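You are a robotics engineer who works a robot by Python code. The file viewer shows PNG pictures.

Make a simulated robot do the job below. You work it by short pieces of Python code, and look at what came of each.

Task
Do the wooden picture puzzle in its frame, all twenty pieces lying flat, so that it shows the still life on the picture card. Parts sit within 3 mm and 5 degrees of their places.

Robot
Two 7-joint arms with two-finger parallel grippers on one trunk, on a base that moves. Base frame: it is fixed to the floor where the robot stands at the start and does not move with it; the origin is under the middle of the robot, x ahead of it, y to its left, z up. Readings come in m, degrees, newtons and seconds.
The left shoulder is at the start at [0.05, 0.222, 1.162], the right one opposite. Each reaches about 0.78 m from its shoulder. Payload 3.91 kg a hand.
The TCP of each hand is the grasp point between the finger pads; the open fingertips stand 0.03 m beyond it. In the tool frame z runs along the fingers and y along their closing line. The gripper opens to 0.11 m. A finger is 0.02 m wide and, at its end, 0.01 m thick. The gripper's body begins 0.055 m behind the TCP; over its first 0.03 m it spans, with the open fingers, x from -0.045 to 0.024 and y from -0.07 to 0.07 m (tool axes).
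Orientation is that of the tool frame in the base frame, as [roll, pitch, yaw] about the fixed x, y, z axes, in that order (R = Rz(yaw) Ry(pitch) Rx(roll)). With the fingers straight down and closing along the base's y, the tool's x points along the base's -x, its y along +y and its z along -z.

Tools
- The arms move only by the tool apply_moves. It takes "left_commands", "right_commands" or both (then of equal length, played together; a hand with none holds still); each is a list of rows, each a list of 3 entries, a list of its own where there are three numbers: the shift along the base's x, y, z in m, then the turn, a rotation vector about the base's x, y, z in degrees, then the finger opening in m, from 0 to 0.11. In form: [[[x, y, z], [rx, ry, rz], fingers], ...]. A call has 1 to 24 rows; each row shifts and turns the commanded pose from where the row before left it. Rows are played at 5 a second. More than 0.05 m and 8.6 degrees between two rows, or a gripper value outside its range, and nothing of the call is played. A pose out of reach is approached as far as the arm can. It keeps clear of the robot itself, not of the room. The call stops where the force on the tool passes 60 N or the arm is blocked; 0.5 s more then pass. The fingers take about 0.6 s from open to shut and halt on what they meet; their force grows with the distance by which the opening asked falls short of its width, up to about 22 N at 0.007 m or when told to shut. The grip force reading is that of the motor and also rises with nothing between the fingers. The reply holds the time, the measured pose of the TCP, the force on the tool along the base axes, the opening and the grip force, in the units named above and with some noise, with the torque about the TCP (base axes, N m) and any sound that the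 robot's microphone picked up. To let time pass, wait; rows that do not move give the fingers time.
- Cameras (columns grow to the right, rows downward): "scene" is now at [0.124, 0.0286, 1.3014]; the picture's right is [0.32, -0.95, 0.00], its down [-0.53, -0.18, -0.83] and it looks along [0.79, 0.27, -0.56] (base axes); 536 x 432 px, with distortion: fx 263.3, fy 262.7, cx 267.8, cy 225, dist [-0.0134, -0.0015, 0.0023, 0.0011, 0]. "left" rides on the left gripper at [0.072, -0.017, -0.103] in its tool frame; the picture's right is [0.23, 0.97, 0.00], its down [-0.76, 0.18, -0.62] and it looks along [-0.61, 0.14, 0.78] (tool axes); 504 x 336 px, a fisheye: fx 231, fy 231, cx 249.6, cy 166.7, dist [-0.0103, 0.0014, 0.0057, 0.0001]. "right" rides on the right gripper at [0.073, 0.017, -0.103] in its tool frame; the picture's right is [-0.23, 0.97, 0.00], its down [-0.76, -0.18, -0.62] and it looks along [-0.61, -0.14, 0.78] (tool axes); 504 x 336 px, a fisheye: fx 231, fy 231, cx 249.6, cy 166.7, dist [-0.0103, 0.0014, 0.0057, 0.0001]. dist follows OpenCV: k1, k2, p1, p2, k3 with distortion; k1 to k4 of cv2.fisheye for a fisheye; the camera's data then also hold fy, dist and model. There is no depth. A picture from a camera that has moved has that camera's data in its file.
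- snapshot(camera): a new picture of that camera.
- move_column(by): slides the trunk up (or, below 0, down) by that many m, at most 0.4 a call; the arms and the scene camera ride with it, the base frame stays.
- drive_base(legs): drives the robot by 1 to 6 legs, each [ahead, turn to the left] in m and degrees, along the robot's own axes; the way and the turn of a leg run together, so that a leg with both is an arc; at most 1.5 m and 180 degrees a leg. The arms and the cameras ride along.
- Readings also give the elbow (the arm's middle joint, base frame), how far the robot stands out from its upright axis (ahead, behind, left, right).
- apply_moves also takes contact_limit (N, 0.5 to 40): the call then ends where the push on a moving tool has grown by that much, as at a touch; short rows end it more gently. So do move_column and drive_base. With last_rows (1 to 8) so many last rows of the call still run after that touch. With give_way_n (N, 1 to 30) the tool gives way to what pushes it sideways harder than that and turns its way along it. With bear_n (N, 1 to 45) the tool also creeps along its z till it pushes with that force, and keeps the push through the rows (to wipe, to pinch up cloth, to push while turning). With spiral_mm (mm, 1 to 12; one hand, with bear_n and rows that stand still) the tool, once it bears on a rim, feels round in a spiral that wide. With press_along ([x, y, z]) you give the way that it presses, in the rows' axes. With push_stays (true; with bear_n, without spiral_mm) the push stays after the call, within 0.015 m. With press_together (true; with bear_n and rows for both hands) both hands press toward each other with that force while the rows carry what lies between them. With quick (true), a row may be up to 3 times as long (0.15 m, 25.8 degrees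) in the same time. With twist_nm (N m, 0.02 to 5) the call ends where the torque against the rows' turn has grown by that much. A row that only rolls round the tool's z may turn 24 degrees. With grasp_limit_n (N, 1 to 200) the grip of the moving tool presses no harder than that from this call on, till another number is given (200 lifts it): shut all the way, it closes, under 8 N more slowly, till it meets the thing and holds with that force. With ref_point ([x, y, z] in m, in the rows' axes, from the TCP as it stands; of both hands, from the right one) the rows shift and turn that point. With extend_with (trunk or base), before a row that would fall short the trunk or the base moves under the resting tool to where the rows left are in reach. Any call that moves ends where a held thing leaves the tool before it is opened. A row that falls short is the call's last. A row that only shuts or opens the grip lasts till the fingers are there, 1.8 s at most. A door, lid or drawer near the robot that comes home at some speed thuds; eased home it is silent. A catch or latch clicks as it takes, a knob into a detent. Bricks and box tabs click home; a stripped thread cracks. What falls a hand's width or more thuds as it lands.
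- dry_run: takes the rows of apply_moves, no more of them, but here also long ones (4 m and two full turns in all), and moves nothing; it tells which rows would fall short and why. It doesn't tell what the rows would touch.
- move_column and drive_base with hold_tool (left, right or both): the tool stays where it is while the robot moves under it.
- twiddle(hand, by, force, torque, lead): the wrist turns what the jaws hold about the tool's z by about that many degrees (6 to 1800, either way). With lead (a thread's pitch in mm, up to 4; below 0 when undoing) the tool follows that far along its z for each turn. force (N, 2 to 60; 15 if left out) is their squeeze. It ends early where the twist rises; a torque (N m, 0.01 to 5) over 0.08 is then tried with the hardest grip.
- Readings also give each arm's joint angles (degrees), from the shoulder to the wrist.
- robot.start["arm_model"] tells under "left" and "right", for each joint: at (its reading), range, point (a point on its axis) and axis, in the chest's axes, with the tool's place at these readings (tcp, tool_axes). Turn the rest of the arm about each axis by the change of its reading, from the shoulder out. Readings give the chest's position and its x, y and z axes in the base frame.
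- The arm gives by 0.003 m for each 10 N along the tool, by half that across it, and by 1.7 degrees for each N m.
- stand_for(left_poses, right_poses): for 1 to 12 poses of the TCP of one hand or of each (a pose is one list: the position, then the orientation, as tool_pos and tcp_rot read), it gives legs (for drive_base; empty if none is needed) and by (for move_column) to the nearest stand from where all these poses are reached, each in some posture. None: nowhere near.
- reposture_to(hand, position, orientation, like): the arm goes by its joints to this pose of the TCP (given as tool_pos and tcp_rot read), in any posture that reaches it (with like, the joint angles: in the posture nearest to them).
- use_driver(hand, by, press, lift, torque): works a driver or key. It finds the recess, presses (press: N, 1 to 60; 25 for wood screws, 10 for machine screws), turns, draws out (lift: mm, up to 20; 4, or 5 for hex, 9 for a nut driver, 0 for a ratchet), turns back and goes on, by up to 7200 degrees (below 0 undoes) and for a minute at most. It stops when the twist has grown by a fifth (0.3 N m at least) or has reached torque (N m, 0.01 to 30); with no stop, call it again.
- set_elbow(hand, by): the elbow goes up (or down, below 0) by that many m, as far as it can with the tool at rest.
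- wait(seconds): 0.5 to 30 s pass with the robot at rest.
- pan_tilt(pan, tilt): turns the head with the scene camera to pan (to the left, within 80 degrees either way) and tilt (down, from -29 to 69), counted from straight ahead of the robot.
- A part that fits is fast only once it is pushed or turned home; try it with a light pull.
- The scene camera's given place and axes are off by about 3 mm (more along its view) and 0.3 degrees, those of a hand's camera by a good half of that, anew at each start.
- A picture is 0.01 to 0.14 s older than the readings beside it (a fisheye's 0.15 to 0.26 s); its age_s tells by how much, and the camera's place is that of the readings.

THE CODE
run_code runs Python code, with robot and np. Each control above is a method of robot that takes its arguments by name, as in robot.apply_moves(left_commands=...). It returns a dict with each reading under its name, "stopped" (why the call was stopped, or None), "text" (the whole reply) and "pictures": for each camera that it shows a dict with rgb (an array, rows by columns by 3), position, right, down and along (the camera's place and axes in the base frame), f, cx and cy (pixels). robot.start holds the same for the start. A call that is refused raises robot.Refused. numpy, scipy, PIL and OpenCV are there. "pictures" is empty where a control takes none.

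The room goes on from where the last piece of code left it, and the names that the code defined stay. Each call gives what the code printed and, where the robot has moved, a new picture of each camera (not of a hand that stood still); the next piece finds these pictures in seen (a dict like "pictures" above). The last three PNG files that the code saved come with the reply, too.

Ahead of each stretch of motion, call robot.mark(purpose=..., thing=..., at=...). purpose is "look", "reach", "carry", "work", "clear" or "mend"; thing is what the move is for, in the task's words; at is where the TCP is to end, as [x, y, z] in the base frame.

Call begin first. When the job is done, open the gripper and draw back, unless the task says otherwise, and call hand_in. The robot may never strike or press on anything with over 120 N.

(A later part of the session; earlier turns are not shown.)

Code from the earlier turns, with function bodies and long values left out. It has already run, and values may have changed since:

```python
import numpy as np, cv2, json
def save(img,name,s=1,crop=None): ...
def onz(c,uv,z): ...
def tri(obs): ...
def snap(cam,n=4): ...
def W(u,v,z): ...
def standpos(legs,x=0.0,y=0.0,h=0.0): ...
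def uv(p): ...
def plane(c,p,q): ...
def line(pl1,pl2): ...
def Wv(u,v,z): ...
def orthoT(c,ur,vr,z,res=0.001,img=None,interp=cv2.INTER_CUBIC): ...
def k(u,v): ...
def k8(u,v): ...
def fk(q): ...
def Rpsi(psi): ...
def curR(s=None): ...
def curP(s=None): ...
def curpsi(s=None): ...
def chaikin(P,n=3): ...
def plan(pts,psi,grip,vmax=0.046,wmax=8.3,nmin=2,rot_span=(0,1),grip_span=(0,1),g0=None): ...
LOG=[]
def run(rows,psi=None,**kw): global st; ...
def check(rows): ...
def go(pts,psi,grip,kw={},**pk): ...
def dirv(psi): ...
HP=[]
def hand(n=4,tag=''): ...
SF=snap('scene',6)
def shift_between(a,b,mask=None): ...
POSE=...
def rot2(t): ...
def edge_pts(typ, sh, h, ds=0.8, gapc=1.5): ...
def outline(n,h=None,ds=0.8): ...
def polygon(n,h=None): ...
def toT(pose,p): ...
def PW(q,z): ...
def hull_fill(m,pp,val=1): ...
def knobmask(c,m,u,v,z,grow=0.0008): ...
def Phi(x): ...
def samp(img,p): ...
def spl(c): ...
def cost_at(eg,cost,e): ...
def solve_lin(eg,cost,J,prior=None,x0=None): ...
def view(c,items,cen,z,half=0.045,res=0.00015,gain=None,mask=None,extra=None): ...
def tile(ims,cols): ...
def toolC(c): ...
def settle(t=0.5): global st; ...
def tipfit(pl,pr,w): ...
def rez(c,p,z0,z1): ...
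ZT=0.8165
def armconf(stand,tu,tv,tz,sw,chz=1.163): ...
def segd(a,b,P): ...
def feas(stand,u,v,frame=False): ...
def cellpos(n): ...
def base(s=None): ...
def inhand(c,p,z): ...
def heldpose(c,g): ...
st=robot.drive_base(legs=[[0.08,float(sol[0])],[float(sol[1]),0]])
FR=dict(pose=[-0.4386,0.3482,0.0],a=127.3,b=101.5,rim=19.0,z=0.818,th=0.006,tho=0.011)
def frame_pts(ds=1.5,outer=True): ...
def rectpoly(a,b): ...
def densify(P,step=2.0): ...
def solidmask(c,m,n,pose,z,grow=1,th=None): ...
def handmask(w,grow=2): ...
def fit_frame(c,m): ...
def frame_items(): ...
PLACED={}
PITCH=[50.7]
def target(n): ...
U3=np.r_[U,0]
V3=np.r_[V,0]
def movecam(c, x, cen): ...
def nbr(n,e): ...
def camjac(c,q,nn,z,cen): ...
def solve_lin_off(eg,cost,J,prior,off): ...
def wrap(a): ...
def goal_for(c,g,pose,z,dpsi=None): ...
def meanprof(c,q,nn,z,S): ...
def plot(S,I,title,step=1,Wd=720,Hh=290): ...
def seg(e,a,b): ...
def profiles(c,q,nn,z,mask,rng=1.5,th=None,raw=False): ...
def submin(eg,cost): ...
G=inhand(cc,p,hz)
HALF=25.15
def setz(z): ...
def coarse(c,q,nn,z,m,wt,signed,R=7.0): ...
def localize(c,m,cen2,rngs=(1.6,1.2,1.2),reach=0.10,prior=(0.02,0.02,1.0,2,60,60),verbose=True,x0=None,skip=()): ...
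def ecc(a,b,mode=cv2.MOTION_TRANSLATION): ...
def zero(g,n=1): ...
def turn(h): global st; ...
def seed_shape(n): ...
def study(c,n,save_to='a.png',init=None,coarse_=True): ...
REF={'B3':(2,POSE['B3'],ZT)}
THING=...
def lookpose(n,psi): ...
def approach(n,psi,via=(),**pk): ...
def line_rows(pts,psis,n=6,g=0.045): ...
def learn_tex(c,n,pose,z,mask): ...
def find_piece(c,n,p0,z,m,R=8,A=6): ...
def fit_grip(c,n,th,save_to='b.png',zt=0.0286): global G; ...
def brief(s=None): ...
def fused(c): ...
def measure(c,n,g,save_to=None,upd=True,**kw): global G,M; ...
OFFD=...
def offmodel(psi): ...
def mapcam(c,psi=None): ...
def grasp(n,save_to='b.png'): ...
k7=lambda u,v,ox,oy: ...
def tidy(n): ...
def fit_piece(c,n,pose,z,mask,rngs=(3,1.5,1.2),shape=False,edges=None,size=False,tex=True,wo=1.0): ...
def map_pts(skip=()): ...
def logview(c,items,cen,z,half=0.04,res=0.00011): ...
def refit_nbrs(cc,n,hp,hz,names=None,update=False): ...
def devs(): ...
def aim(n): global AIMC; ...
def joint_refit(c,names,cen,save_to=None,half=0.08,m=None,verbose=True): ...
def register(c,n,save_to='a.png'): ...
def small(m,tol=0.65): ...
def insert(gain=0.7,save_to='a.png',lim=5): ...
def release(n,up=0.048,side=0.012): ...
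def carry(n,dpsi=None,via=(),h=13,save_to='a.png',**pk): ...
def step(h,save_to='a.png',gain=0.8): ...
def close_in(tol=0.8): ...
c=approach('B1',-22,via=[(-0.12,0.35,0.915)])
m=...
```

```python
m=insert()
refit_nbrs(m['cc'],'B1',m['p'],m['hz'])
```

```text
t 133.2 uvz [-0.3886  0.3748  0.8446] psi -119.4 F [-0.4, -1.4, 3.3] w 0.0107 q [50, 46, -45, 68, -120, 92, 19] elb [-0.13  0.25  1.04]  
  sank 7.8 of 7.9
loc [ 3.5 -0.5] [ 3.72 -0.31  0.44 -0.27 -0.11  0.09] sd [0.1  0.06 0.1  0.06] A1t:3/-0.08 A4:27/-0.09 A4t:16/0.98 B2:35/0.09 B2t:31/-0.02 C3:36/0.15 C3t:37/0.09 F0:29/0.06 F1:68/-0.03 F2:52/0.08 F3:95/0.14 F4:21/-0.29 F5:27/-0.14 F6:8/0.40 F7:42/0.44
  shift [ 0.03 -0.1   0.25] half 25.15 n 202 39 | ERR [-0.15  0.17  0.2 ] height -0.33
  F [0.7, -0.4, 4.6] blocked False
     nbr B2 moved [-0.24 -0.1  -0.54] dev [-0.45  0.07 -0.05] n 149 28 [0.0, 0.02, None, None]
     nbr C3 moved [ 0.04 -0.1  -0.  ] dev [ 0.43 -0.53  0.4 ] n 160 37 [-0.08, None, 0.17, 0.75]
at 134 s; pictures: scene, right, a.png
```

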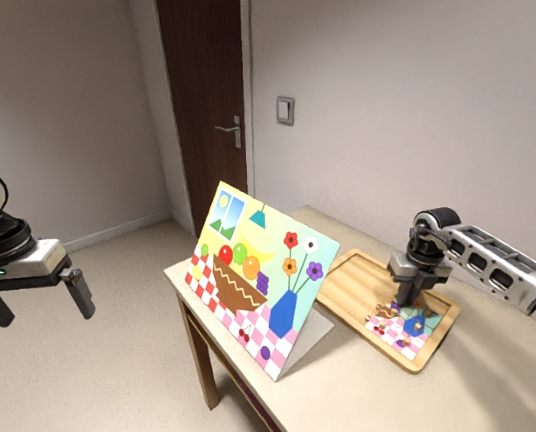

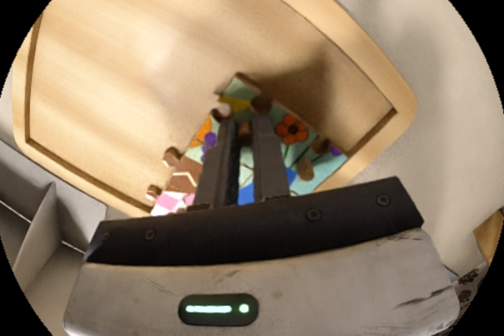

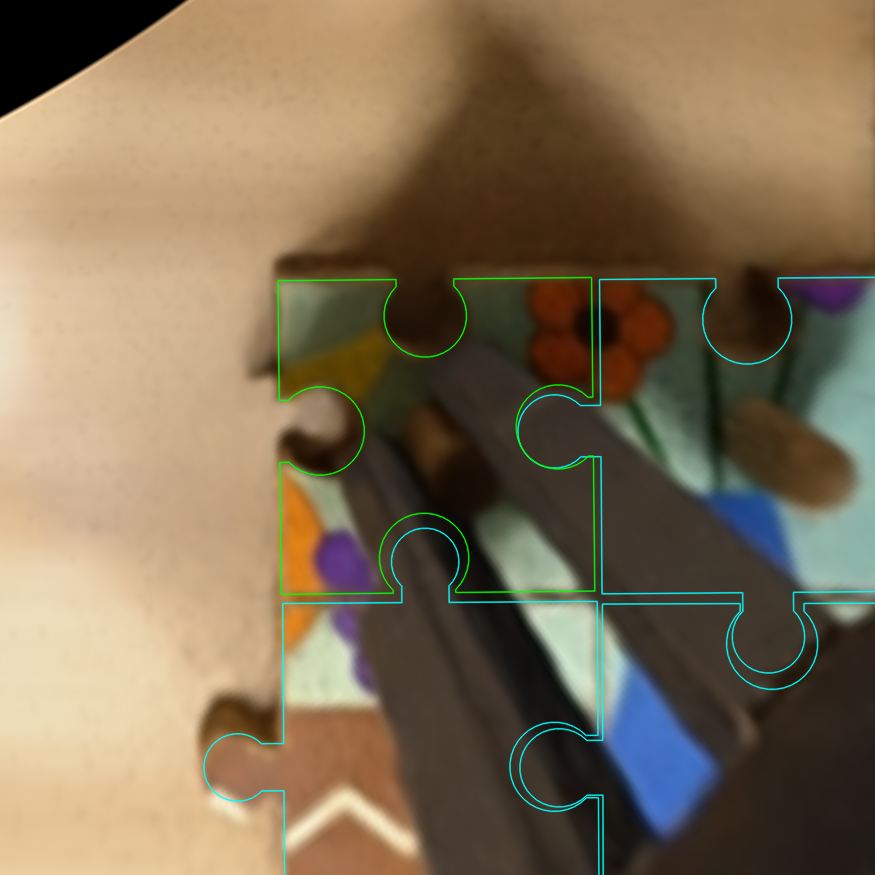

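```python
def release(n,up=0.048,side=0.012):
    t=np.array(aim(n)); t=(t+np.array(target(n)))/2; p=M['p']; d=t[:2]-p[:2]; da=wrap(t[2]-p[2]); fz=st['right_ft_force'][2]
    un=0.0003*fz if fz>2.2 else 0.0
    if np.linalg.norm(d)>0.0006 or abs(da)>0.75:
        mv=0.8*(d[0]*U3+d[1]*V3)+[0,0,0.0002+un]; un=0; print('  trim',np.round(d*1e3,2),round(da,2))
        run([[[float(x) for x in mv],[0,0,float(0.9*da)],0.0]]+zero(0.0,2),contact_limit=4)
    p0=curP(); end=p0+[0,0,up]+side*U3
    robot.mark(purpose="clear",thing=THING[n],at=[float(x) for x in end])
    rows=([[[0,0,float(un)],[0,0,0],0.0]] if un else [])+zero(0.023)+plan([p0+[0,0,0.03],end],curpsi(),0.05,g0=0.023,vmax=0.025,grip_span=(0.35,1))
    run(rows); settle(); return hand(8,n+' placed')
c=release('B1'); cc=register(c,'B1')
h9=HP[9]; print(h9['tag'])
for p_ in [(215,378),(248,530),(85,342)]: print(uv(onz(h9,k(*p_),0.807)))
for a,b in [((578,197),(195,612)),((222,88),(137,455))]:
    P,e=tri([(SF,k7(*a,265,265)),(h9,k(*b))]); print(uv(P),P[2],e)
```

```text
t 135.3 uvz [-0.3762  0.3746  0.8934] psi -119.4 F [0.4, 0.0, 0.3] w 0.05 q [52, 51, -43, 75, -117, 98, 22] elb [-0.11  0.26  1.05]  
loc [ 4.2 -0.8] [ 4.22 -0.96 -0.22 -0.26 -0.08  0.14] sd [0.05 0.05 0.1  0.04] A1t:64/-0.07 A4:35/-0.09 A4t:8/1.05 B1:71/-0.10 B1t:48/-0.05 B2:35/-0.31 B2t:41/-0.05 B3t:46/-0.16 C3:36/0.11 C3t:63/0.05 F0:29/-0.20 F1:61/-0.18 F2:80/0.05 F3:98/-0.01 F4:34/-0.01 F5:23/-0.36 F6:28/0.28 F7:55/0.22
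  dev {'A1': [0.13, -1.13, 0.28], 'C3': [0.27, -1.11, -0.66], 'B2': [-0.17, -0.32, 0.31], 'B1': [-0.51, -0.73, 0.44]}
B3 placed
[-0.1764  0.1438]
[-0.0616  0.1708]
[-0.1522  0.0492]
[-0.0509  0.1634] 0.8707960865321943 [array([-0.8,  0.7]), array([0.6, 1.4])]
[-0.1683  0.1385] 0.8660531366512694 [array([-2.1,  0.9]), array([2. , 4.5])]
at 136 s; pictures: scene, right, a.png
```

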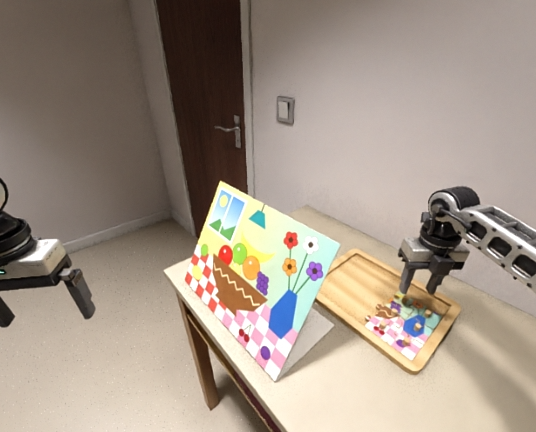

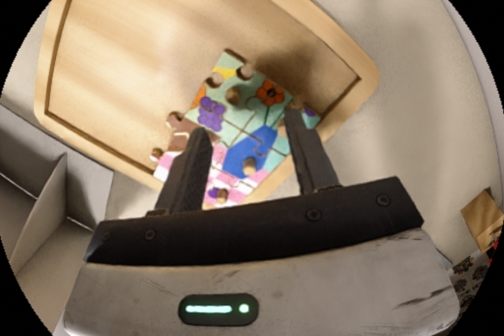

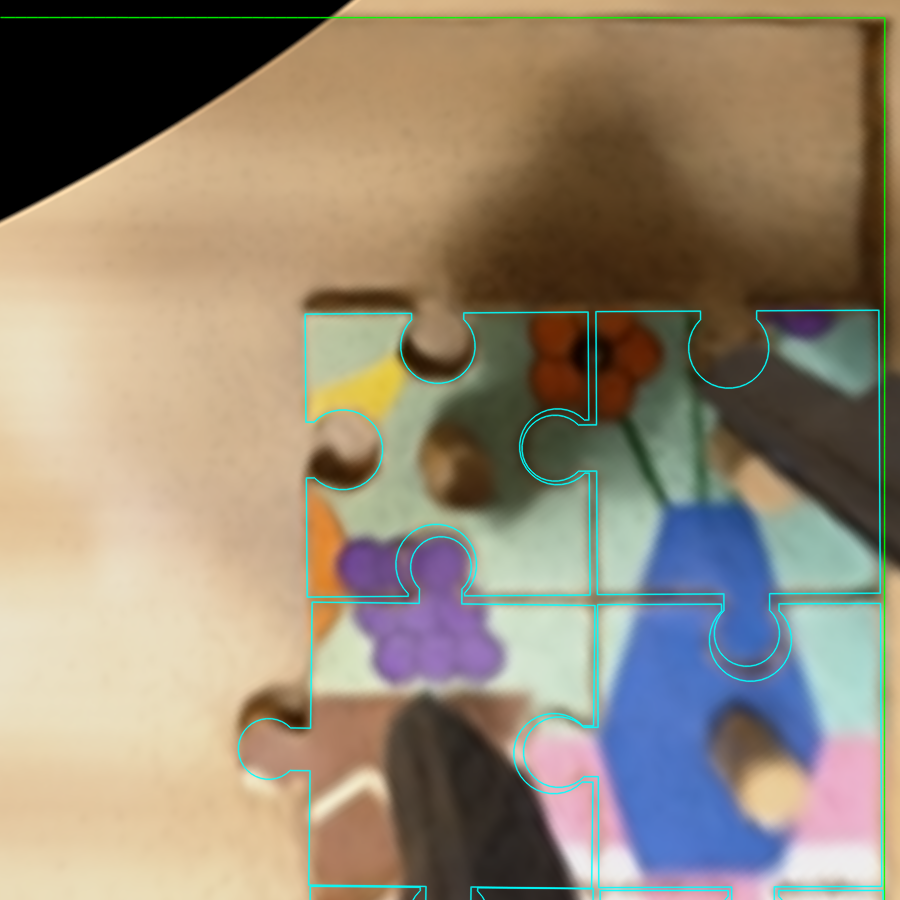

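```python
for n_ in ['C1','C2','D2']:
    pb=find_piece(HP[REF['B1'][0]],n_,POSE[n_],ZT,handmask(0.045,1),R=10,A=8); print(n_,np.round(POSE[n_],4),np.round(pb,4)); POSE[n_]=pb
c=approach('C1',-22,via=[(-0.12,0.36,0.92),(0.07,0.27,0.92)])
p,z=study(c,'C1','b.png')
```

```text
C1 [ 0.0509  0.1465 90.    ] [ 0.0504  0.137  93.    ]
C2 [  0.1416   0.1446 180.    ] [  0.1396   0.1371 175.    ]
D2 [  0.1136   0.0558 -90.    ] [  0.1121   0.0488 -88.    ]
t 139.3 uvz [0.0587 0.1523 0.882 ] psi -22.0 F [0.7, 0.1, 0.4] w 0.045 q [35, 142, -112, 139, -104, 20, -92] elb [0.12 0.08 1.34]  
  study C1 [ 0.05    0.137  93.9602] z 0.8170 n 270 mad 0.12 [-0.05, 0.03, -0.05, 0.06] tex 51 {2: [-1.3, 7.3, 6.2], 3: [-1.2, 5.8, 7.4]}
     mate 3 B2 [-1.6  7.1  6.6]
at 140 s; pictures: scene, right, b.png
```

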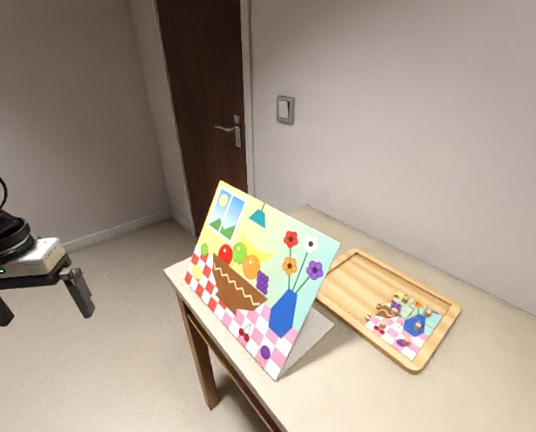

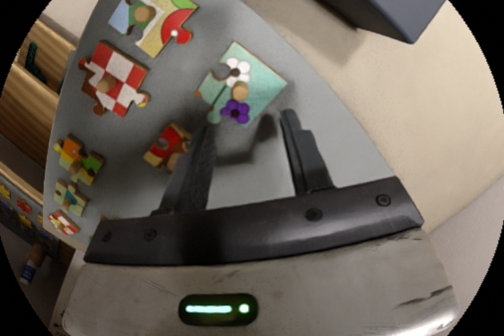

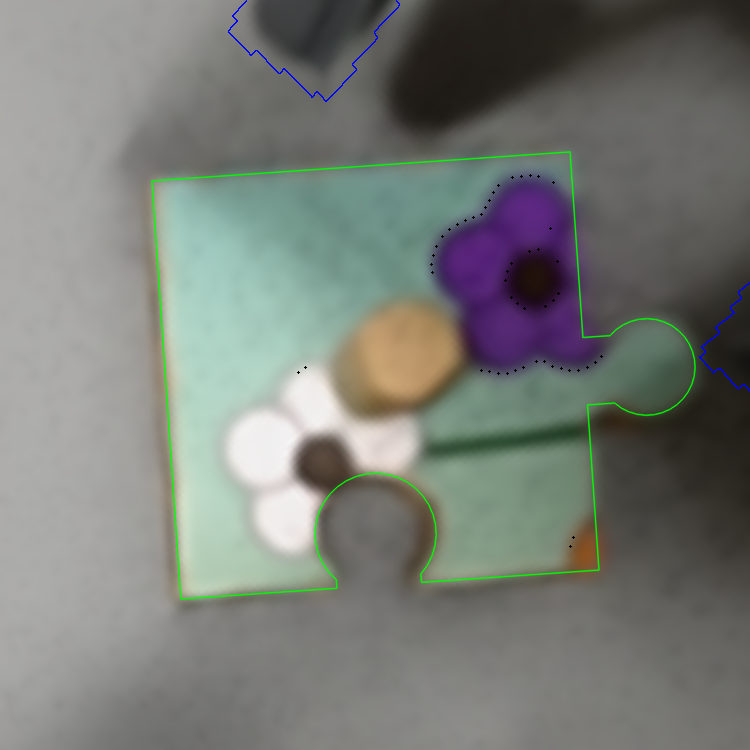

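```python
grasp('C1'); m=carry('C1',via=[(0.05,0.29,0.91),(-0.12,0.40,0.905)])
if np.abs(m['err'][:2]).max()<6 and m['h']>7: m=close_in(0.65)
refit_nbrs(m['cc'],'C1',m['p'],m['hz']); print(AIMC,np.round((np.array(aim('C1'))-target('C1'))*[1e3,1e3,1],2))
```

```text
t 142.6 uvz [0.0508 0.1364 0.8458] psi -22.1 F [-0.7, -0.4, 0.5] w 0.0299 q [47, 138, -122, 138, -123, 27, -78] elb [0.15 0.07 1.3 ] stopped in row 9 (right hand): the force on the tool changed by as much as  
  grasp touched True dz -1.3
t 143.5 uvz [0.0508 0.1363 0.8461] psi -22.1 F [-0.4, 0.0, 1.4] w 0.0103 q [47, 138, -122, 138, -123, 27, -78] elb [0.16 0.08 1.3 ]  
  G [ 1.2  -1.88 29.2 ] theta 93.67 half 25.15 n 162 6 mad 0.16 [-0.1, 0.05, 0.08, 0.18]
t 148.2 uvz [-0.3384  0.4237  0.8576] psi -115.4 F [-0.4, 0.1, 1.1] w 0.0103 q [50, 54, -45, 65, -115, 90, 7] elb [-0.1   0.26  1.06]  
  reading-goal [-0.1 -0.9  0.1]
loc [ 3.8 -1.8] [ 4.48 -1.93 -0.16 -0.36 -0.11  0.11] sd [0.11 0.1  0.22 0.06] A1t:37/-0.09 A4:35/-0.17 A4t:58/0.25 B1:71/-0.11 B1t:48/-0.01 B2t:18/-0.10 B3t:12/-0.25 C3:36/0.09 C3t:97/0.00 F0:2/0.44 F1:81/-0.17 F3:92/0.28 F4:14/0.37 F5:30/-0.50 F7:55/0.14
  shift [-0.05 -0.22  4.07] half 25.3 n 165 9 | ERR [ 1.37 -4.14  3.96] height 12.97
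t 149.7 uvz [-0.3382  0.4274  0.8525] psi -119.9 F [-0.6, -1.0, -0.3] w 0.0103 q [50, 53, -45, 62, -115, 89, 10] elb [-0.11  0.26  1.06]  
loc [ 3.5 -2. ] [ 4.01 -1.84  0.28 -0.22 -0.16  0.12] sd [0.12 0.15 0.24 0.08] A1t:33/-0.03 A4:35/-0.24 A4t:32/-0.18 B1:71/-0.11 B1t:48/-0.02 B2t:19/-0.07 C3:36/-0.08 C3t:98/-0.01 F1:65/-0.27 F3:98/0.33 F4:11/0.35 F5:33/-0.43
  shift [-0.13 -0.22  0.06] half 25.19 n 163 8 | ERR [ 0.23 -0.96 -0.3 ] height 7.62
  asked [-1.04  3.19 -4.67] got [-1.14  3.17 -5.35]
t 150.7 uvz [-0.3386  0.4282  0.8533] psi -119.4 F [0.6, -0.6, -0.7] w 0.0103 q [51, 53, -45, 62, -115, 89, 9] elb [-0.1   0.26  1.05]  
loc [ 3.8 -1.8] [ 4.51 -1.73  0.02 -0.39 -0.15  0.07] sd [0.12 0.16 0.25 0.08] A1t:33/-0.04 A4:35/-0.10 A4t:33/-0.08 B1:71/-0.17 B1t:48/-0.00 B2t:19/0.01 C3:36/0.07 C3t:96/-0.05 F1:66/-0.45 F2:1/0.49 F3:98/0.23 F4:11/0.20 F5:34/-0.53
  shift [-0.15 -0.28 -0.16] half 25.12 n 163 8 | ERR [ 0.34  0.23 -0.03] height 8.49
  asked [-0.19  0.78  0.  ] got [0.11 1.19 0.87]
     nbr B2 moved [-0.08 -0.01  0.03] dev [-0.25 -0.33  0.33] n 132 19 [-0.21, None, 0.0, -0.14]
0.8927322205946253 [-0.29 -0.26  0.04]
at 151 s; pictures: scene, right, b.png, a.png
```

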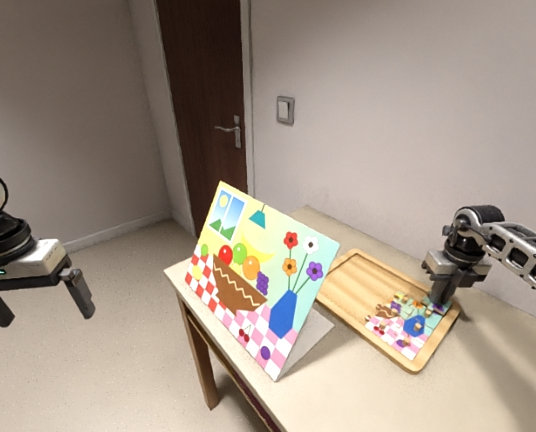

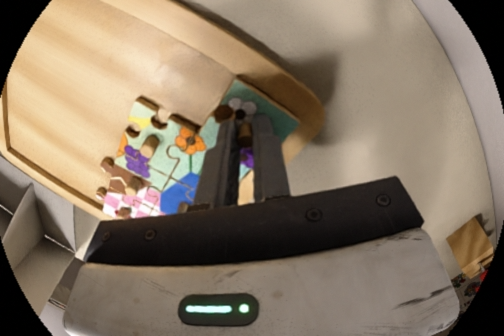

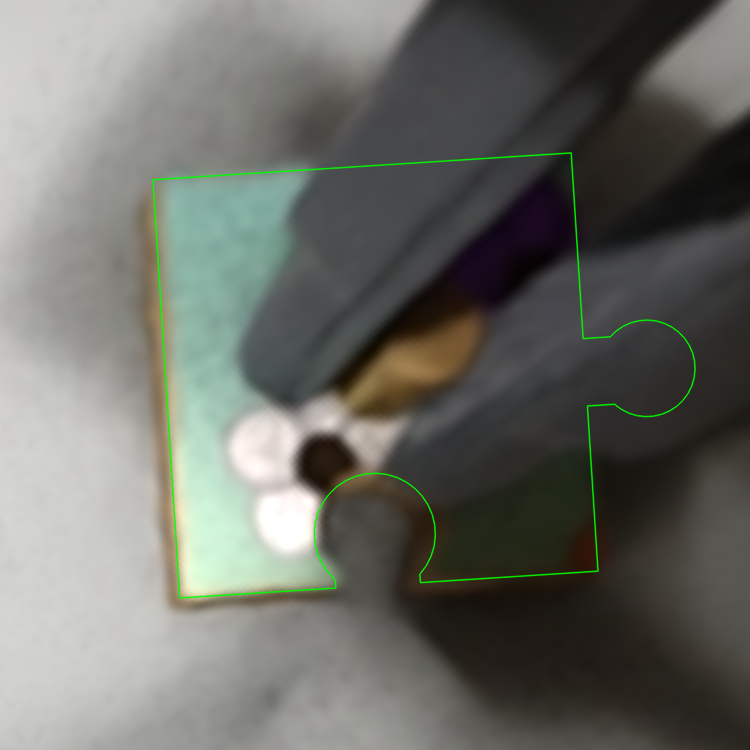

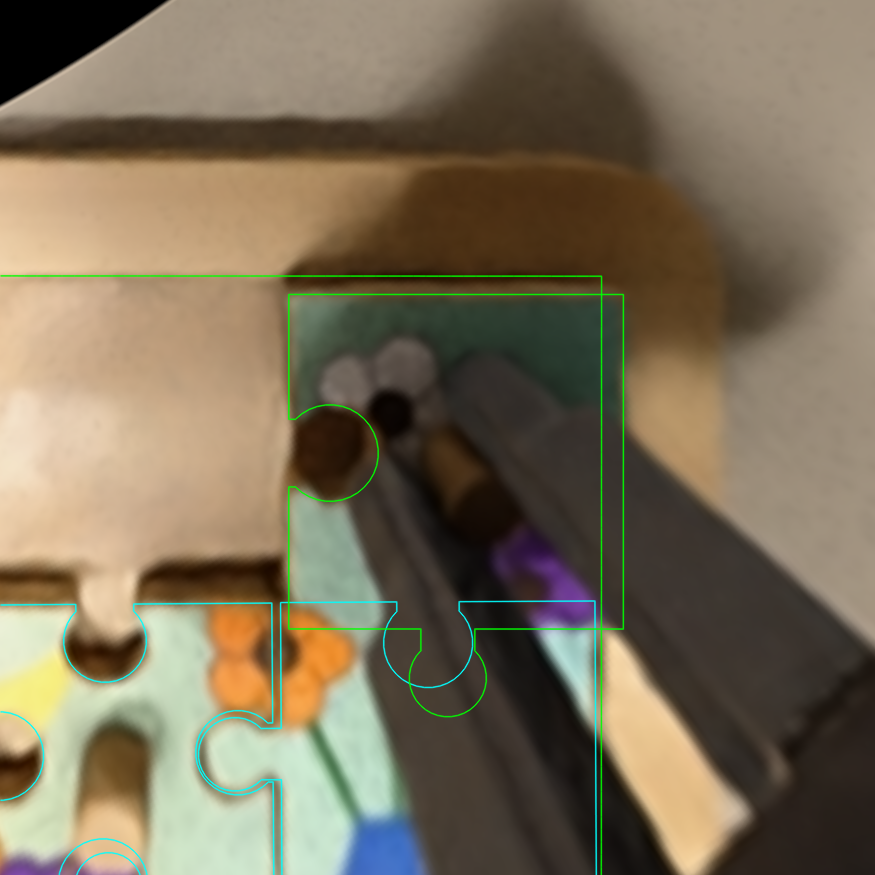

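```python
m=insert()
refit_nbrs(m['cc'],'C1',m['p'],m['hz'])
```

```text
t 153.8 uvz [-0.3415  0.426   0.8435] psi -119.3 F [0.6, -0.6, 0.3] w 0.0103 q [50, 52, -45, 61, -116, 88, 9] elb [-0.11  0.26  1.05] stopped in row 9 (right hand): the force on the tool changed by as much as  
  sank 9.8 of 8.5
loc [ 4.5 -1.2] [ 5.88 -0.63  1.38 -0.75 -0.12  0.1 ] sd [0.14 0.2  0.28 0.09] A1t:22/-0.03 A4:30/0.07 A4t:16/1.13 B1:71/-0.12 B1t:48/-0.06 B2t:20/-0.18 C3:36/0.18 C3t:90/0.16 F1:67/-1.20 F3:92/0.36 F4:11/0.99 F5:34/0.01
  shift [ 0.2  -0.12  0.16] half 25.13 n 163 8 | ERR [-0.8  -0.09 -0.27] height -0.01
  F [-0.7, 1.0, -0.6] blocked False
     nbr B2 moved [-0.55 -0.31  0.46] dev [-0.72 -0.63  0.77] n 130 20 [0.33, None, 0.12, -0.4]
at 154 s; pictures: scene, right, a.png
```

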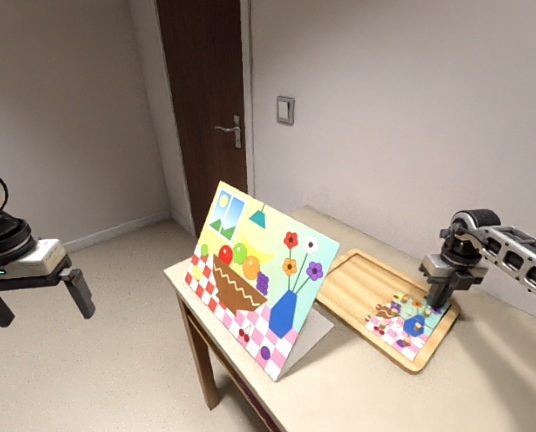

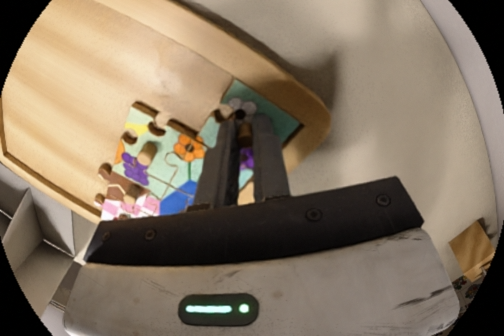

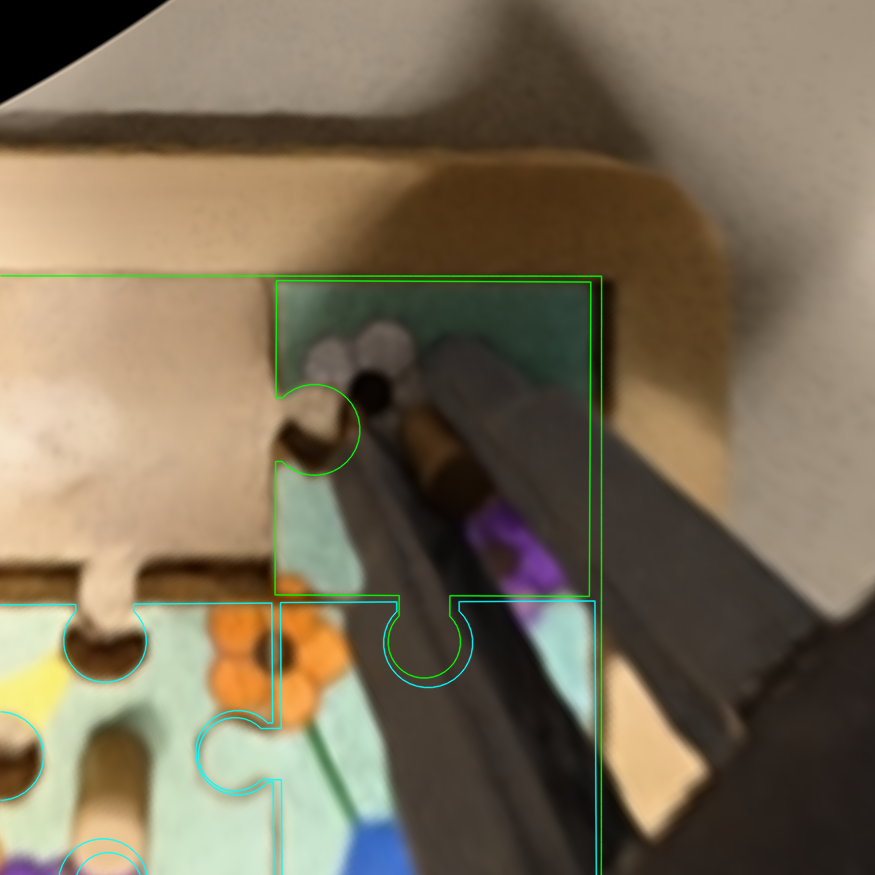

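```python
def frame_map(wo=0.6):
    P,N,T,E=frame_pts(); keep=np.ones(len(P),bool)
    for n in list(PLACED)+([M['n']] if M['h']<3 else []):
        t=1e3*(np.array(target(n)[:2])-FR['pose'][:2])@rot2(FR['pose'][2]); keep&=~((np.abs(P-t).max(1)<PITCH[0]/2+5)&(E<4))
    return toT(FR['pose'],P[keep]),N[keep]@rot2(FR['pose'][2]).T,T[keep],np.array(['F%d'%e for e in E[keep]]),np.where(E[keep]<4,1.0,wo)
def frame_only(c,m,cen,**kw):
    global map_pts
    old=map_pts; map_pts=lambda skip=():frame_map()
    try: return localize(c,m,cen,reach=0.2,**kw)
    finally: map_pts=old
for c_ in HP[-2:]:
    c_=fused(c_); hp,hz=heldpose(c_,G); m_=handmask(0.011,1); solidmask(c_,m_,'C1',hp,hz,0)
    cc,x=frame_only(c_,m_,target('C1')); hp,hz=heldpose(cc,G); print('C1 dev',np.round((np.array(hp)-target('C1'))*[1e3,1e3,1],2),hz-FR['z'])
    refit_nbrs(cc,'C1',hp,hz,['B2','B1','C3','A1'])
save(logview(cc,frame_items()[::2],(-0.37,0.39),FR['z'],half=0.1,res=0.00018),'a.png')
S=np.arange(-5,28,0.1); ims=[]
for e,a,b in [(0,10,22),(1,-20,20)]:
    R=rot2(90*e); ys=np.arange(a,b,0.3); q=toT(hp,np.stack([np.full_like(ys,HALF),ys],-1)@R.T); nn=np.tile(rot2(hp[2])@R@[1,0],(len(ys),1))
    I,tt=meanprof(cc,q,nn,hz,S); ims.append(plot(S,I*2,'edge %d tan %.2f'%(e,tt),2))
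save(tile(ims,2),'b.png')
```

```text
loc [ 1.5 -1.5] [ 1.04 -1.    0.97  0.13  0.06 -0.14] sd [0.7  0.18 0.44 0.11] F1:65/-0.18 F2:5/-1.20 F3:98/-0.01 F4:11/-0.81 F5:35/-0.41
C1 dev [-3.36  0.57  0.6 ] 0.009427200201901464
     nbr B2 moved [-3.47  0.07 -0.65] dev [-3.63 -0.25 -0.35] n 132 20 [-0.02, None, 0.78, -0.29]
     nbr B1 moved [-2.86 -0.3   0.76] dev [-3.37 -1.03  1.21] n 319 48 [0.12, 0.03, -0.08, 0.07]
     nbr C3 moved [-2.58 -0.01  1.39] dev [-2.31 -1.12  0.73] n 355 93 [-0.08, -0.25, 0.11, -0.08]
     nbr A1 moved [-2.43  4.65  0.17] dev [-2.3   3.52  0.45] n 132 30 [None, -7.99, -0.04, None]
loc [ 5.2 -1.2] [ 4.08 -0.43  1.48  0.1   0.07 -0.06] sd [0.41 0.17 0.45 0.11] F1:64/-0.23 F3:96/-0.01 F4:11/-0.01 F5:34/-0.37
C1 dev [-2.89 -0.24  0.62] 6.944262142716262e-05
     nbr B2 moved [-1.41 -0.11  0.79] dev [-1.58 -0.43  1.09] n 135 21 [0.34, None, 0.14, -0.39]
     nbr B1 moved [-0.88 -0.54  0.79] dev [-1.39 -1.27  1.24] n 323 48 [0.04, -0.05, -0.13, 0.1]
     nbr C3 moved [0.1  0.07 1.4 ] dev [ 0.38 -1.04  0.74] n 321 99 [-0.2, 1.11, 0.29, 1.08]
     nbr A1 moved [-0.54  1.97 -0.69] dev [-0.41  0.83 -0.41] n 106 23 [None, 0.18, 0.07, None]
at 154 s; pictures: a.png, b.png
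```

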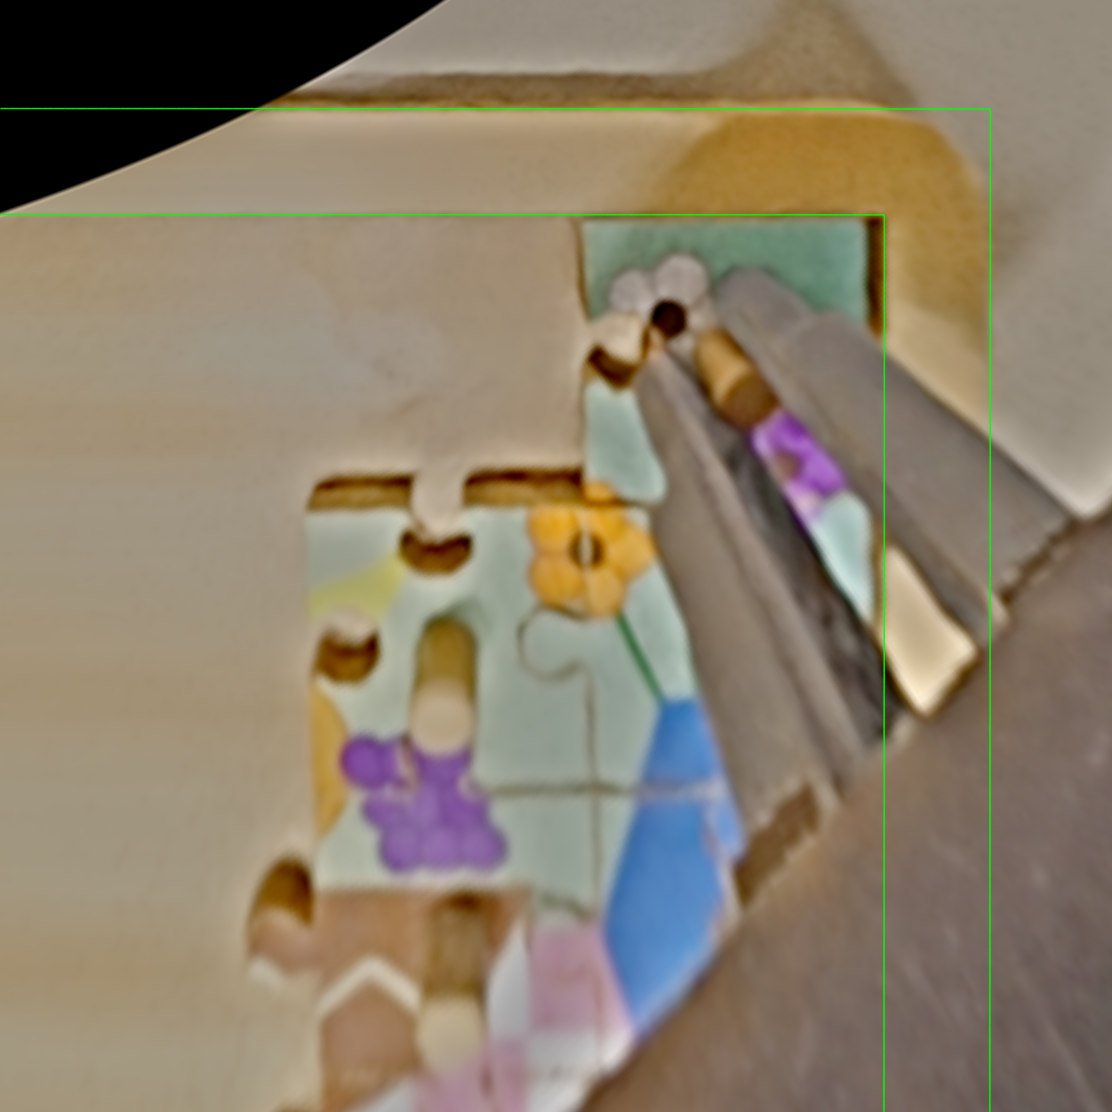

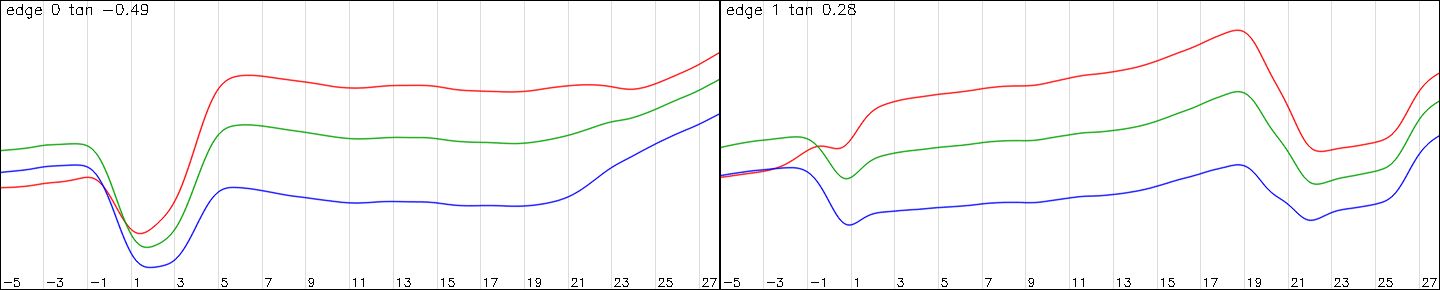

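```python
for l in LOG[-14:]+[st]:
    p_,R_,_=fk(l['right_joint angles']); Rc=np.array(l['chest axes']).T; P=Rc@p_+l['chest position']
    print(l['clock'],np.round(np.r_[uv(curP(l)),curP(l)[2]]*1e3,1),'fk',np.round(np.r_[uv(P),P[2]]*1e3,1),l['robot x, y, heading'],l['chest position'],l['chest axes'][0],l['right_joint angles'],l['right_ft_force'],(l['stopped'] or '')[:18])
print(LOG[-1]['text'])
```

```text
122.7 [ 40.5 200.4 845.4] fk [ 39.3 201.4 847.1] [0.2109, 0.4535, 69.6] [0.2113, 0.4545, 1.1643] [0.3505, 0.9365, 0.0] [25.6, 128.0, -101.4, 129.5, -102.8, 17.2, -82.0] [-0.5, 0.2, -0.1] stopped in row 10 
123.7 [ 41.3 201.4 846.3] fk [ 40.7 201.4 847.6] [0.2109, 0.4535, 69.6] [0.2112, 0.4545, 1.1644] [0.3506, 0.9365, 0.0001] [25.4, 128.1, -101.4, 129.4, -102.3, 17.1, -82.4] [-0.9, -0.8, 1.2] 
128.5 [-387.4  372.8  857.2] fk [-388.   373.4  857.4] [0.2109, 0.4535, 69.6] [0.212, 0.4542, 1.1648] [0.3505, 0.9365, 0.0] [49.9, 47.5, -44.2, 70.6, -118.9, 93.4, 20.0] [-0.2, 0.2, -0.6] 
129.9 [-390.7  373.3  852.8] fk [-390.3  374.2  851.9] [0.2109, 0.4535, 69.6] [0.212, 0.4542, 1.1648] [0.3505, 0.9365, 0.0] [50.0, 46.7, -44.5, 69.2, -119.3, 92.8, 19.9] [0.1, -0.4, -0.3] 
130.8 [-390.   374.1  852.4] fk [-389.9  374.7  852.1] [0.2109, 0.4535, 69.6] [0.212, 0.4541, 1.1648] [0.3506, 0.9365, 0.0] [50.0, 46.8, -44.5, 69.2, -119.2, 92.7, 19.8] [0.2, -0.2, -1.1] 
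133.2 [-388.6  374.8  844.6] fk [-390.1  375.4  844.1] [0.2109, 0.4535, 69.6] [0.2117, 0.454, 1.1649] [0.3505, 0.9365, 0.0003] [49.6, 46.3, -44.8, 68.0, -119.5, 91.6, 19.3] [-0.4, -1.4, 3.3] 
135.3 [-376.2  374.6  893.4] fk [-377.   375.1  892.8] [0.2109, 0.4535, 69.6] [0.212, 0.454, 1.1648] [0.3505, 0.9365, 0.0001] [51.7, 50.7, -43.1, 74.9, -116.6, 97.8, 21.5] [0.4, 0.0, 0.3] 
139.3 [ 58.7 152.3 882. ] fk [ 58.5 151.8 881.2] [0.2109, 0.4535, 69.6] [0.2112, 0.4535, 1.1629] [0.3505, 0.9365, -0.0002] [34.6, 142.2, -112.0, 138.7, -104.4, 19.9, -91.6] [0.7, 0.1, 0.4] 
142.6 [ 50.8 136.4 845.8] fk [ 49.1 136.2 845.7] [0.2109, 0.4535, 69.6] [0.2112, 0.4534, 1.1628] [0.3505, 0.9365, 0.0] [47.2, 137.8, -121.9, 138.5, -122.6, 27.0, -78.0] [-0.7, -0.4, 0.5] stopped in row 9 (
143.5 [ 50.8 136.3 846.1] fk [ 49.5 136.3 846.1] [0.2109, 0.4535, 69.6] [0.2111, 0.4534, 1.1629] [0.3505, 0.9365, 0.0] [47.2, 137.9, -121.9, 138.5, -122.6, 27.0, -78.0] [-0.4, 0.0, 1.4] 
148.2 [-338.4  423.7  857.6] fk [-337.9  423.4  858.3] [0.2109, 0.4535, 69.6] [0.2108, 0.453, 1.1656] [0.3506, 0.9365, 0.0] [50.3, 53.5, -44.9, 64.6, -115.0, 89.9, 6.9] [-0.4, 0.1, 1.1] 
149.7 [-338.2  427.4  852.5] fk [-338.8  426.9  853. ] [0.2109, 0.4535, 69.6] [0.2108, 0.4531, 1.1656] [0.3505, 0.9365, -0.0001] [50.4, 52.6, -44.7, 62.5, -115.4, 89.3, 10.0] [-0.6, -1.0, -0.3] 
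150.7 [-338.6  428.2  853.3] fk [-338.3  428.8  854.5] [0.2109, 0.4535, 69.6] [0.2108, 0.4531, 1.1656] [0.3506, 0.9365, 0.0] [50.7, 52.6, -44.7, 62.1, -115.4, 89.4, 9.2] [0.6, -0.6, -0.7] 
153.8 [-341.5  426.   843.5] fk [-341.2  427.4  844.9] [0.2109, 0.4535, 69.6] [0.2107, 0.453, 1.1656] [0.3505, 0.9366, 0.0] [50.3, 51.7, -45.1, 61.0, -115.7, 88.2, 9.0] [0.6, -0.6, 0.3] stopped in row 9 (
154.3 [-341.4  426.1  843.5] fk [-341.1  427.3  844.9] [0.2109, 0.4535, 69.6] [0.2107, 0.453, 1.1656] [0.3505, 0.9365, 0.0] [50.3, 51.7, -45.1, 61.0, -115.7, 88.2, 9.0] [-0.7, 1.0, -0.6] 
clock: 153.8
left_tool_pos: [0.0944, 0.9667, 0.9915]
left_tcp_rot: [180.0, 0.0, -110.6]
left_ft_force: [0.4, 0.1, -0.6]
left_ft_torque: [-0.03, 0.01, -0.01]
left_gripper_width: 0.11
left_gripper_force: 0.1
left_joint angles: [56.5, 50.4, -41.1, 103.0, 73.1, -114.8, 39.9]
left_elbow: [-0.1228, 0.8172, 1.0697]
right_tool_pos: [0.8175, 0.7571, 0.8435]
right_tcp_rot: [-179.8, -0.2, 60.7]
right_ft_force: [0.6, -0.6, 0.3]
right_ft_torque: [0.02, -0.02, 0.02]
right_gripper_width: 0.0103
right_gripper_force: 21.3
right_joint angles: [50.3, 51.7, -45.1, 61.0, -115.7, 88.2, 9.0]
right_elbow: [0.7016, 0.4939, 1.0475]
right joints allow a turn about the tool's z of: [170.0, -180.0]
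trunk travel left (down, up): [-0.407, 0.075]
robot x, y, heading: [0.2109, 0.4535, 69.6]
stands out: [0.595, 0.293, 0.518, 0.523]
chest position: [0.2107, 0.453, 1.1656]
chest axes: [[0.3505, 0.9366, 0.0], [-0.9366, 0.3505, 0.0], [-0.0001, 0.0, 1.0]]
head pan, tilt: [-8.0, 32.9]
stops so far: 1
stopped in row 9 (right hand): the force on the tool changed by as much as was asked; the commanded pose now lies on the row's line, as far along as the tool got
at 154 s; pictures: none, as the robot has not moved
```

```python
def nudge(du,dv,da=0.0,dz=0.0002,lim=4):
    mv=1e-3*(du*U3+dv*V3)+[0,0,dz]; k_=2 if np.hypot(du,dv)>1.2 else 1
    run([[[float(x) for x in mv/k_],[0,0,float(da/k_)],0.0]]*k_,contact_limit=lim); settle(); return hand(8,'nudged')
def gaps(c,n,segs):
    c=fused(c); hp,hz=heldpose(c,G); S=np.arange(-5,10,0.1); ims=[]
    for e,a,b in segs:
        R=rot2(90*e); ys=np.arange(a,b,0.3); q=toT(hp,np.stack([np.full_like(ys,HALF),ys],-1)@R.T); nn=np.tile(rot2(hp[2])@R@[1,0],(len(ys),1))
        I,tt=meanprof(c,q,nn,hz,S); ims.append(plot(S,I*230/I.max(),'edge %d %d tan %.2f'%(e,a,tt),1))
    save(tile(ims,2),'b.png')
robot.mark(purpose="mend",thing=THING['C1'],at=[float(x) for x in curP()+0.0025*U3])
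c=nudge(2.4,0.2,-0.4)
gaps(c,'C1',[(0,10,22),(1,-20,20)])
c_=fused(c); hp,hz=heldpose(c_,G); m_=handmask(0.011,1); solidmask(c_,m_,'C1',hp,hz,0)
cc,x=frame_only(c_,m_,target('C1')); hp,hz=heldpose(cc,G); print('C1 dev',np.round((np.array(hp)-target('C1'))*[1e3,1e3,1],2),hz-FR['z'])
save(logview(cc,frame_items()[::2],(-0.37,0.39),FR['z'],half=0.1,res=0.0002),'a.png')
```

```text
t 154.9 uvz [-0.3392  0.4281  0.8441] psi -119.8 F [-0.2, 1.0, 2.6] w 0.0103 q [50, 52, -45, 61, -116, 88, 9] elb [-0.11  0.26  1.05]  
loc [-2.  -2.2] [-3.46 -1.56  1.6   0.07 -0.01 -0.02] sd [0.58 0.17 0.45 0.1 ] F1:66/-0.15 F2:1/0.31 F3:93/-0.00 F4:13/0.07 F5:36/-0.42
C1 dev [-7.83 -0.13  0.09] 0.0002946222919597563
at 155 s; pictures: scene, b.png, a.png
```

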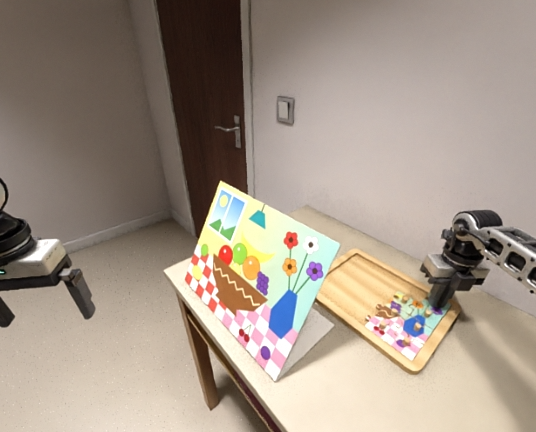

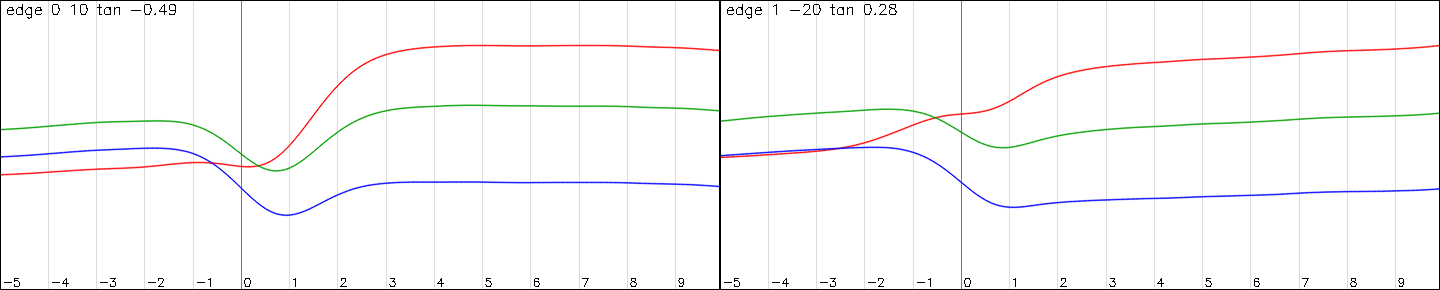

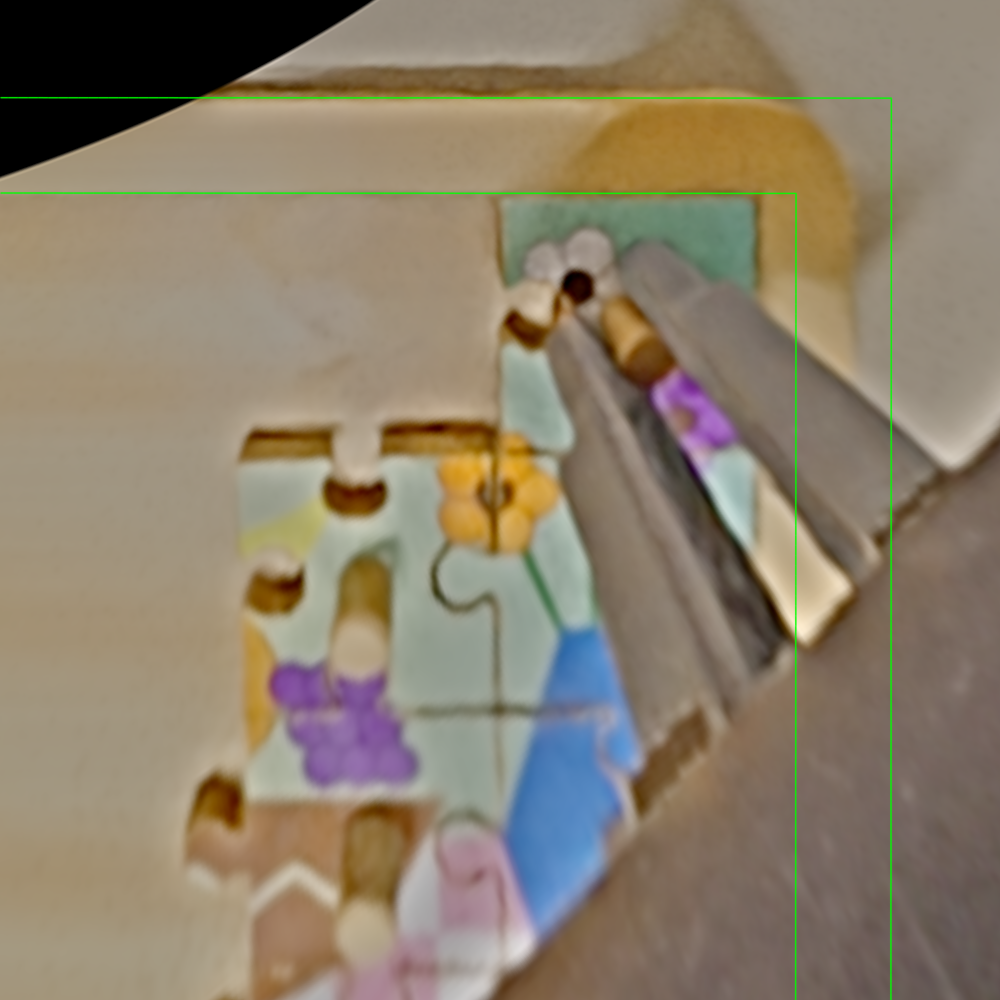

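```python
def localize(c,m,cen2,rngs=(1.6,1.2,1.2),reach=0.10,prior=(0.02,0.02,1.0,2,60,60),verbose=True,x0=None,skip=(),wp=1.0,wo=0.45):
    z=FR['z']; cen=PW(np.array(cen2[:2]),z); c0=c; m=m.copy(); cen2=np.array(cen2[:2])
    for n,p in PLACED.items(): knobmask(c,m,p[0],p[1],z,grow=0.002)
    q,nn,th,lab,wt=map_pts(skip); out=np.isin(lab,['F4','F5','F6','F7']); isF=np.char.startswith(lab,'F')
    tn=-(nn*(q-uv(c['position']))).sum(1)/(c['position'][2]-z)
    q=q+1e-3*nn*(out*np.interp(tn,[-0.45,-0.1],[0.3,-0.55]))[:,None]
    wt=np.where(out,wo,wt)*np.where(isF,1,wp)/(1+(np.linalg.norm(q-cen2,axis=1)/reach)**2)
    if x0 is None:
        o=offmodel(curpsi()); c1=movecam(c0,np.r_[o,0,0,0],cen)
        d=coarse(c1,q,nn,z,m,wt,np.isin(lab,['F0','F1','F2','F3']),R=4.0); tot=np.array([o[0]-d[0],o[1]-d[1],o[2],0,0,0.])
    else: tot=np.array(x0,float)
    t0=tot.copy(); c=movecam(c0,tot,cen)
    for rng in rngs:
        eg,cost,ok,sg=profiles(c,q,nn,z,m,rng,th=th); ok&=sg<1.6
        J=camjac(c,q,nn,z,cen); w=wt*np.minimum(1,(0.6/sg))
        x=solve_lin_off(eg,cost[ok]*w[ok,None],J[ok],np.array(prior),tot)
        tot+=x; c=movecam(c0,tot,cen)
    eb=submin(eg,cost)-J@x
    good=ok&(np.abs(eb)<0.4); Hs=(J[good]*(w[good]*np.minimum(cost[good].max(1),1))[:,None]).T@J[good]/0.5**2+np.diag(prior)
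    sd=np.sqrt(np.diag(np.linalg.inv(Hs)))
    if verbose: print('loc',np.round(t0[:2],1),np.round(tot,2),'sd',np.round(sd[:3],2),' '.join('%s:%d/%.2f'%(l,(ok&(lab==l)).sum(),np.median(eb[ok&(lab==l)])) for l in np.unique(lab[ok]) if (ok&(lab==l)).sum()>7))
    return c,tot
def joint_refit(c,names,cen,save_to=None,half=0.08,m=None,verbose=True,its=3):
    c=fused(c); m=handmask(c['w'],1) if m is None else m; x=None
    for it in range(its):
        cc,x=localize(c,m,cen,x0=x,reach=0.2,verbose=(it==its-1 and verbose),wp=0.3 if it==0 else 0.08,wo=0.7,rngs=(1.6,1.2)); mm=m.copy()
        for a,b in PLACED.items(): knobmask(cc,mm,b[0],b[1],FR['z'],0.0015)
        for b in names:
            pb,ib=fit_piece(cc,b,PLACED[b],FR['z'],mm,rngs=(1.5,1.2))
            d=np.linalg.norm(np.array(pb[:2])-PLACED[b][:2])
            if (ib['n']>170 and all(v is not None for v in ib['per']) or ib['n']>250) and d<0.0022: PLACED[b]=pb
    if verbose: print('  dev',{b:v for b,v in devs().items() if b in names})
    if save_to: save(view(cc,frame_items()[:1]+[(a,b,FR['z'],(0,255,255)) for a,b in PLACED.items()],cen,FR['z'],half=half,res=half/450),save_to)
    return cc
def setdev(n,du,dv,da): t=target(n); PLACED[n]=[t[0]+du*1e-3,t[1]+dv*1e-3,t[2]+da]
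setdev('B2',-0.6,-0.4,0.2); setdev('B1',-1.2,-1.0,1.0); setdev('C3',0.2,-0.9,0.3); setdev('A1',0.3,-0.6,0.3)
t=target('C1'); M['p']=[t[0]-0.0003,t[1],0.0]
c=release('C1'); cc=register(c,'C1'); cc=joint_refit(c,['C3','A1','B1','B2','C1'],(-0.36,0.39),'a.png',half=0.09)
```

```text
t 157.0 uvz [-0.3252  0.428   0.8935] psi -119.7 F [0.7, -0.8, -0.5] w 0.05 q [52, 57, -44, 68, -113, 94, 11] elb [-0.09  0.27  1.07]  
loc [ 4.4 -1.5] [ 4.44 -1.49  0.07 -0.18  0.11  0.  ] sd [0.14 0.12 0.3 ] A1t:37/-0.50 A4:35/-0.28 A4t:62/-0.04 B1:71/-0.07 B1t:48/-0.16 B2t:23/-0.03 B3t:29/-0.49 C1:35/0.03 C1t:41/-0.01 C3:36/0.10 C3t:97/-0.06 F1:54/-0.23 F2:40/0.08 F3:98/-0.01 F4:44/-0.41 F5:31/-0.07 F7:67/0.21
  dev {'B2': [0.12, -1.01, -0.36], 'B1': [-0.78, -1.0, 1.57], 'C1': [0.55, -1.13, -0.23]}
loc [ 4.5 -1.4] [ 4.52 -1.44  0.01 -0.23  0.1   0.02] sd [0.11 0.1  0.24] A1t:37/-0.41 A4:35/-0.35 A4t:63/-0.02 B1:71/-0.07 B1t:48/-0.16 B2t:23/-0.04 B3t:30/-0.44 C1:35/0.06 C1t:41/-0.05 C3:36/0.02 C3t:98/-0.04 F1:54/-0.25 F2:40/0.10 F3:98/-0.01 F4:44/-0.29 F5:31/-0.08 F7:67/0.21
  dev {'A1': [0.3, -0.6, 0.3], 'C3': [0.33, -1.25, 0.21], 'B2': [0.31, -1.04, -0.41], 'B1': [-0.6, -1.0, 1.54], 'C1': [0.74, -1.16, -0.27]}
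at 158 s; pictures: scene, right, a.png
```

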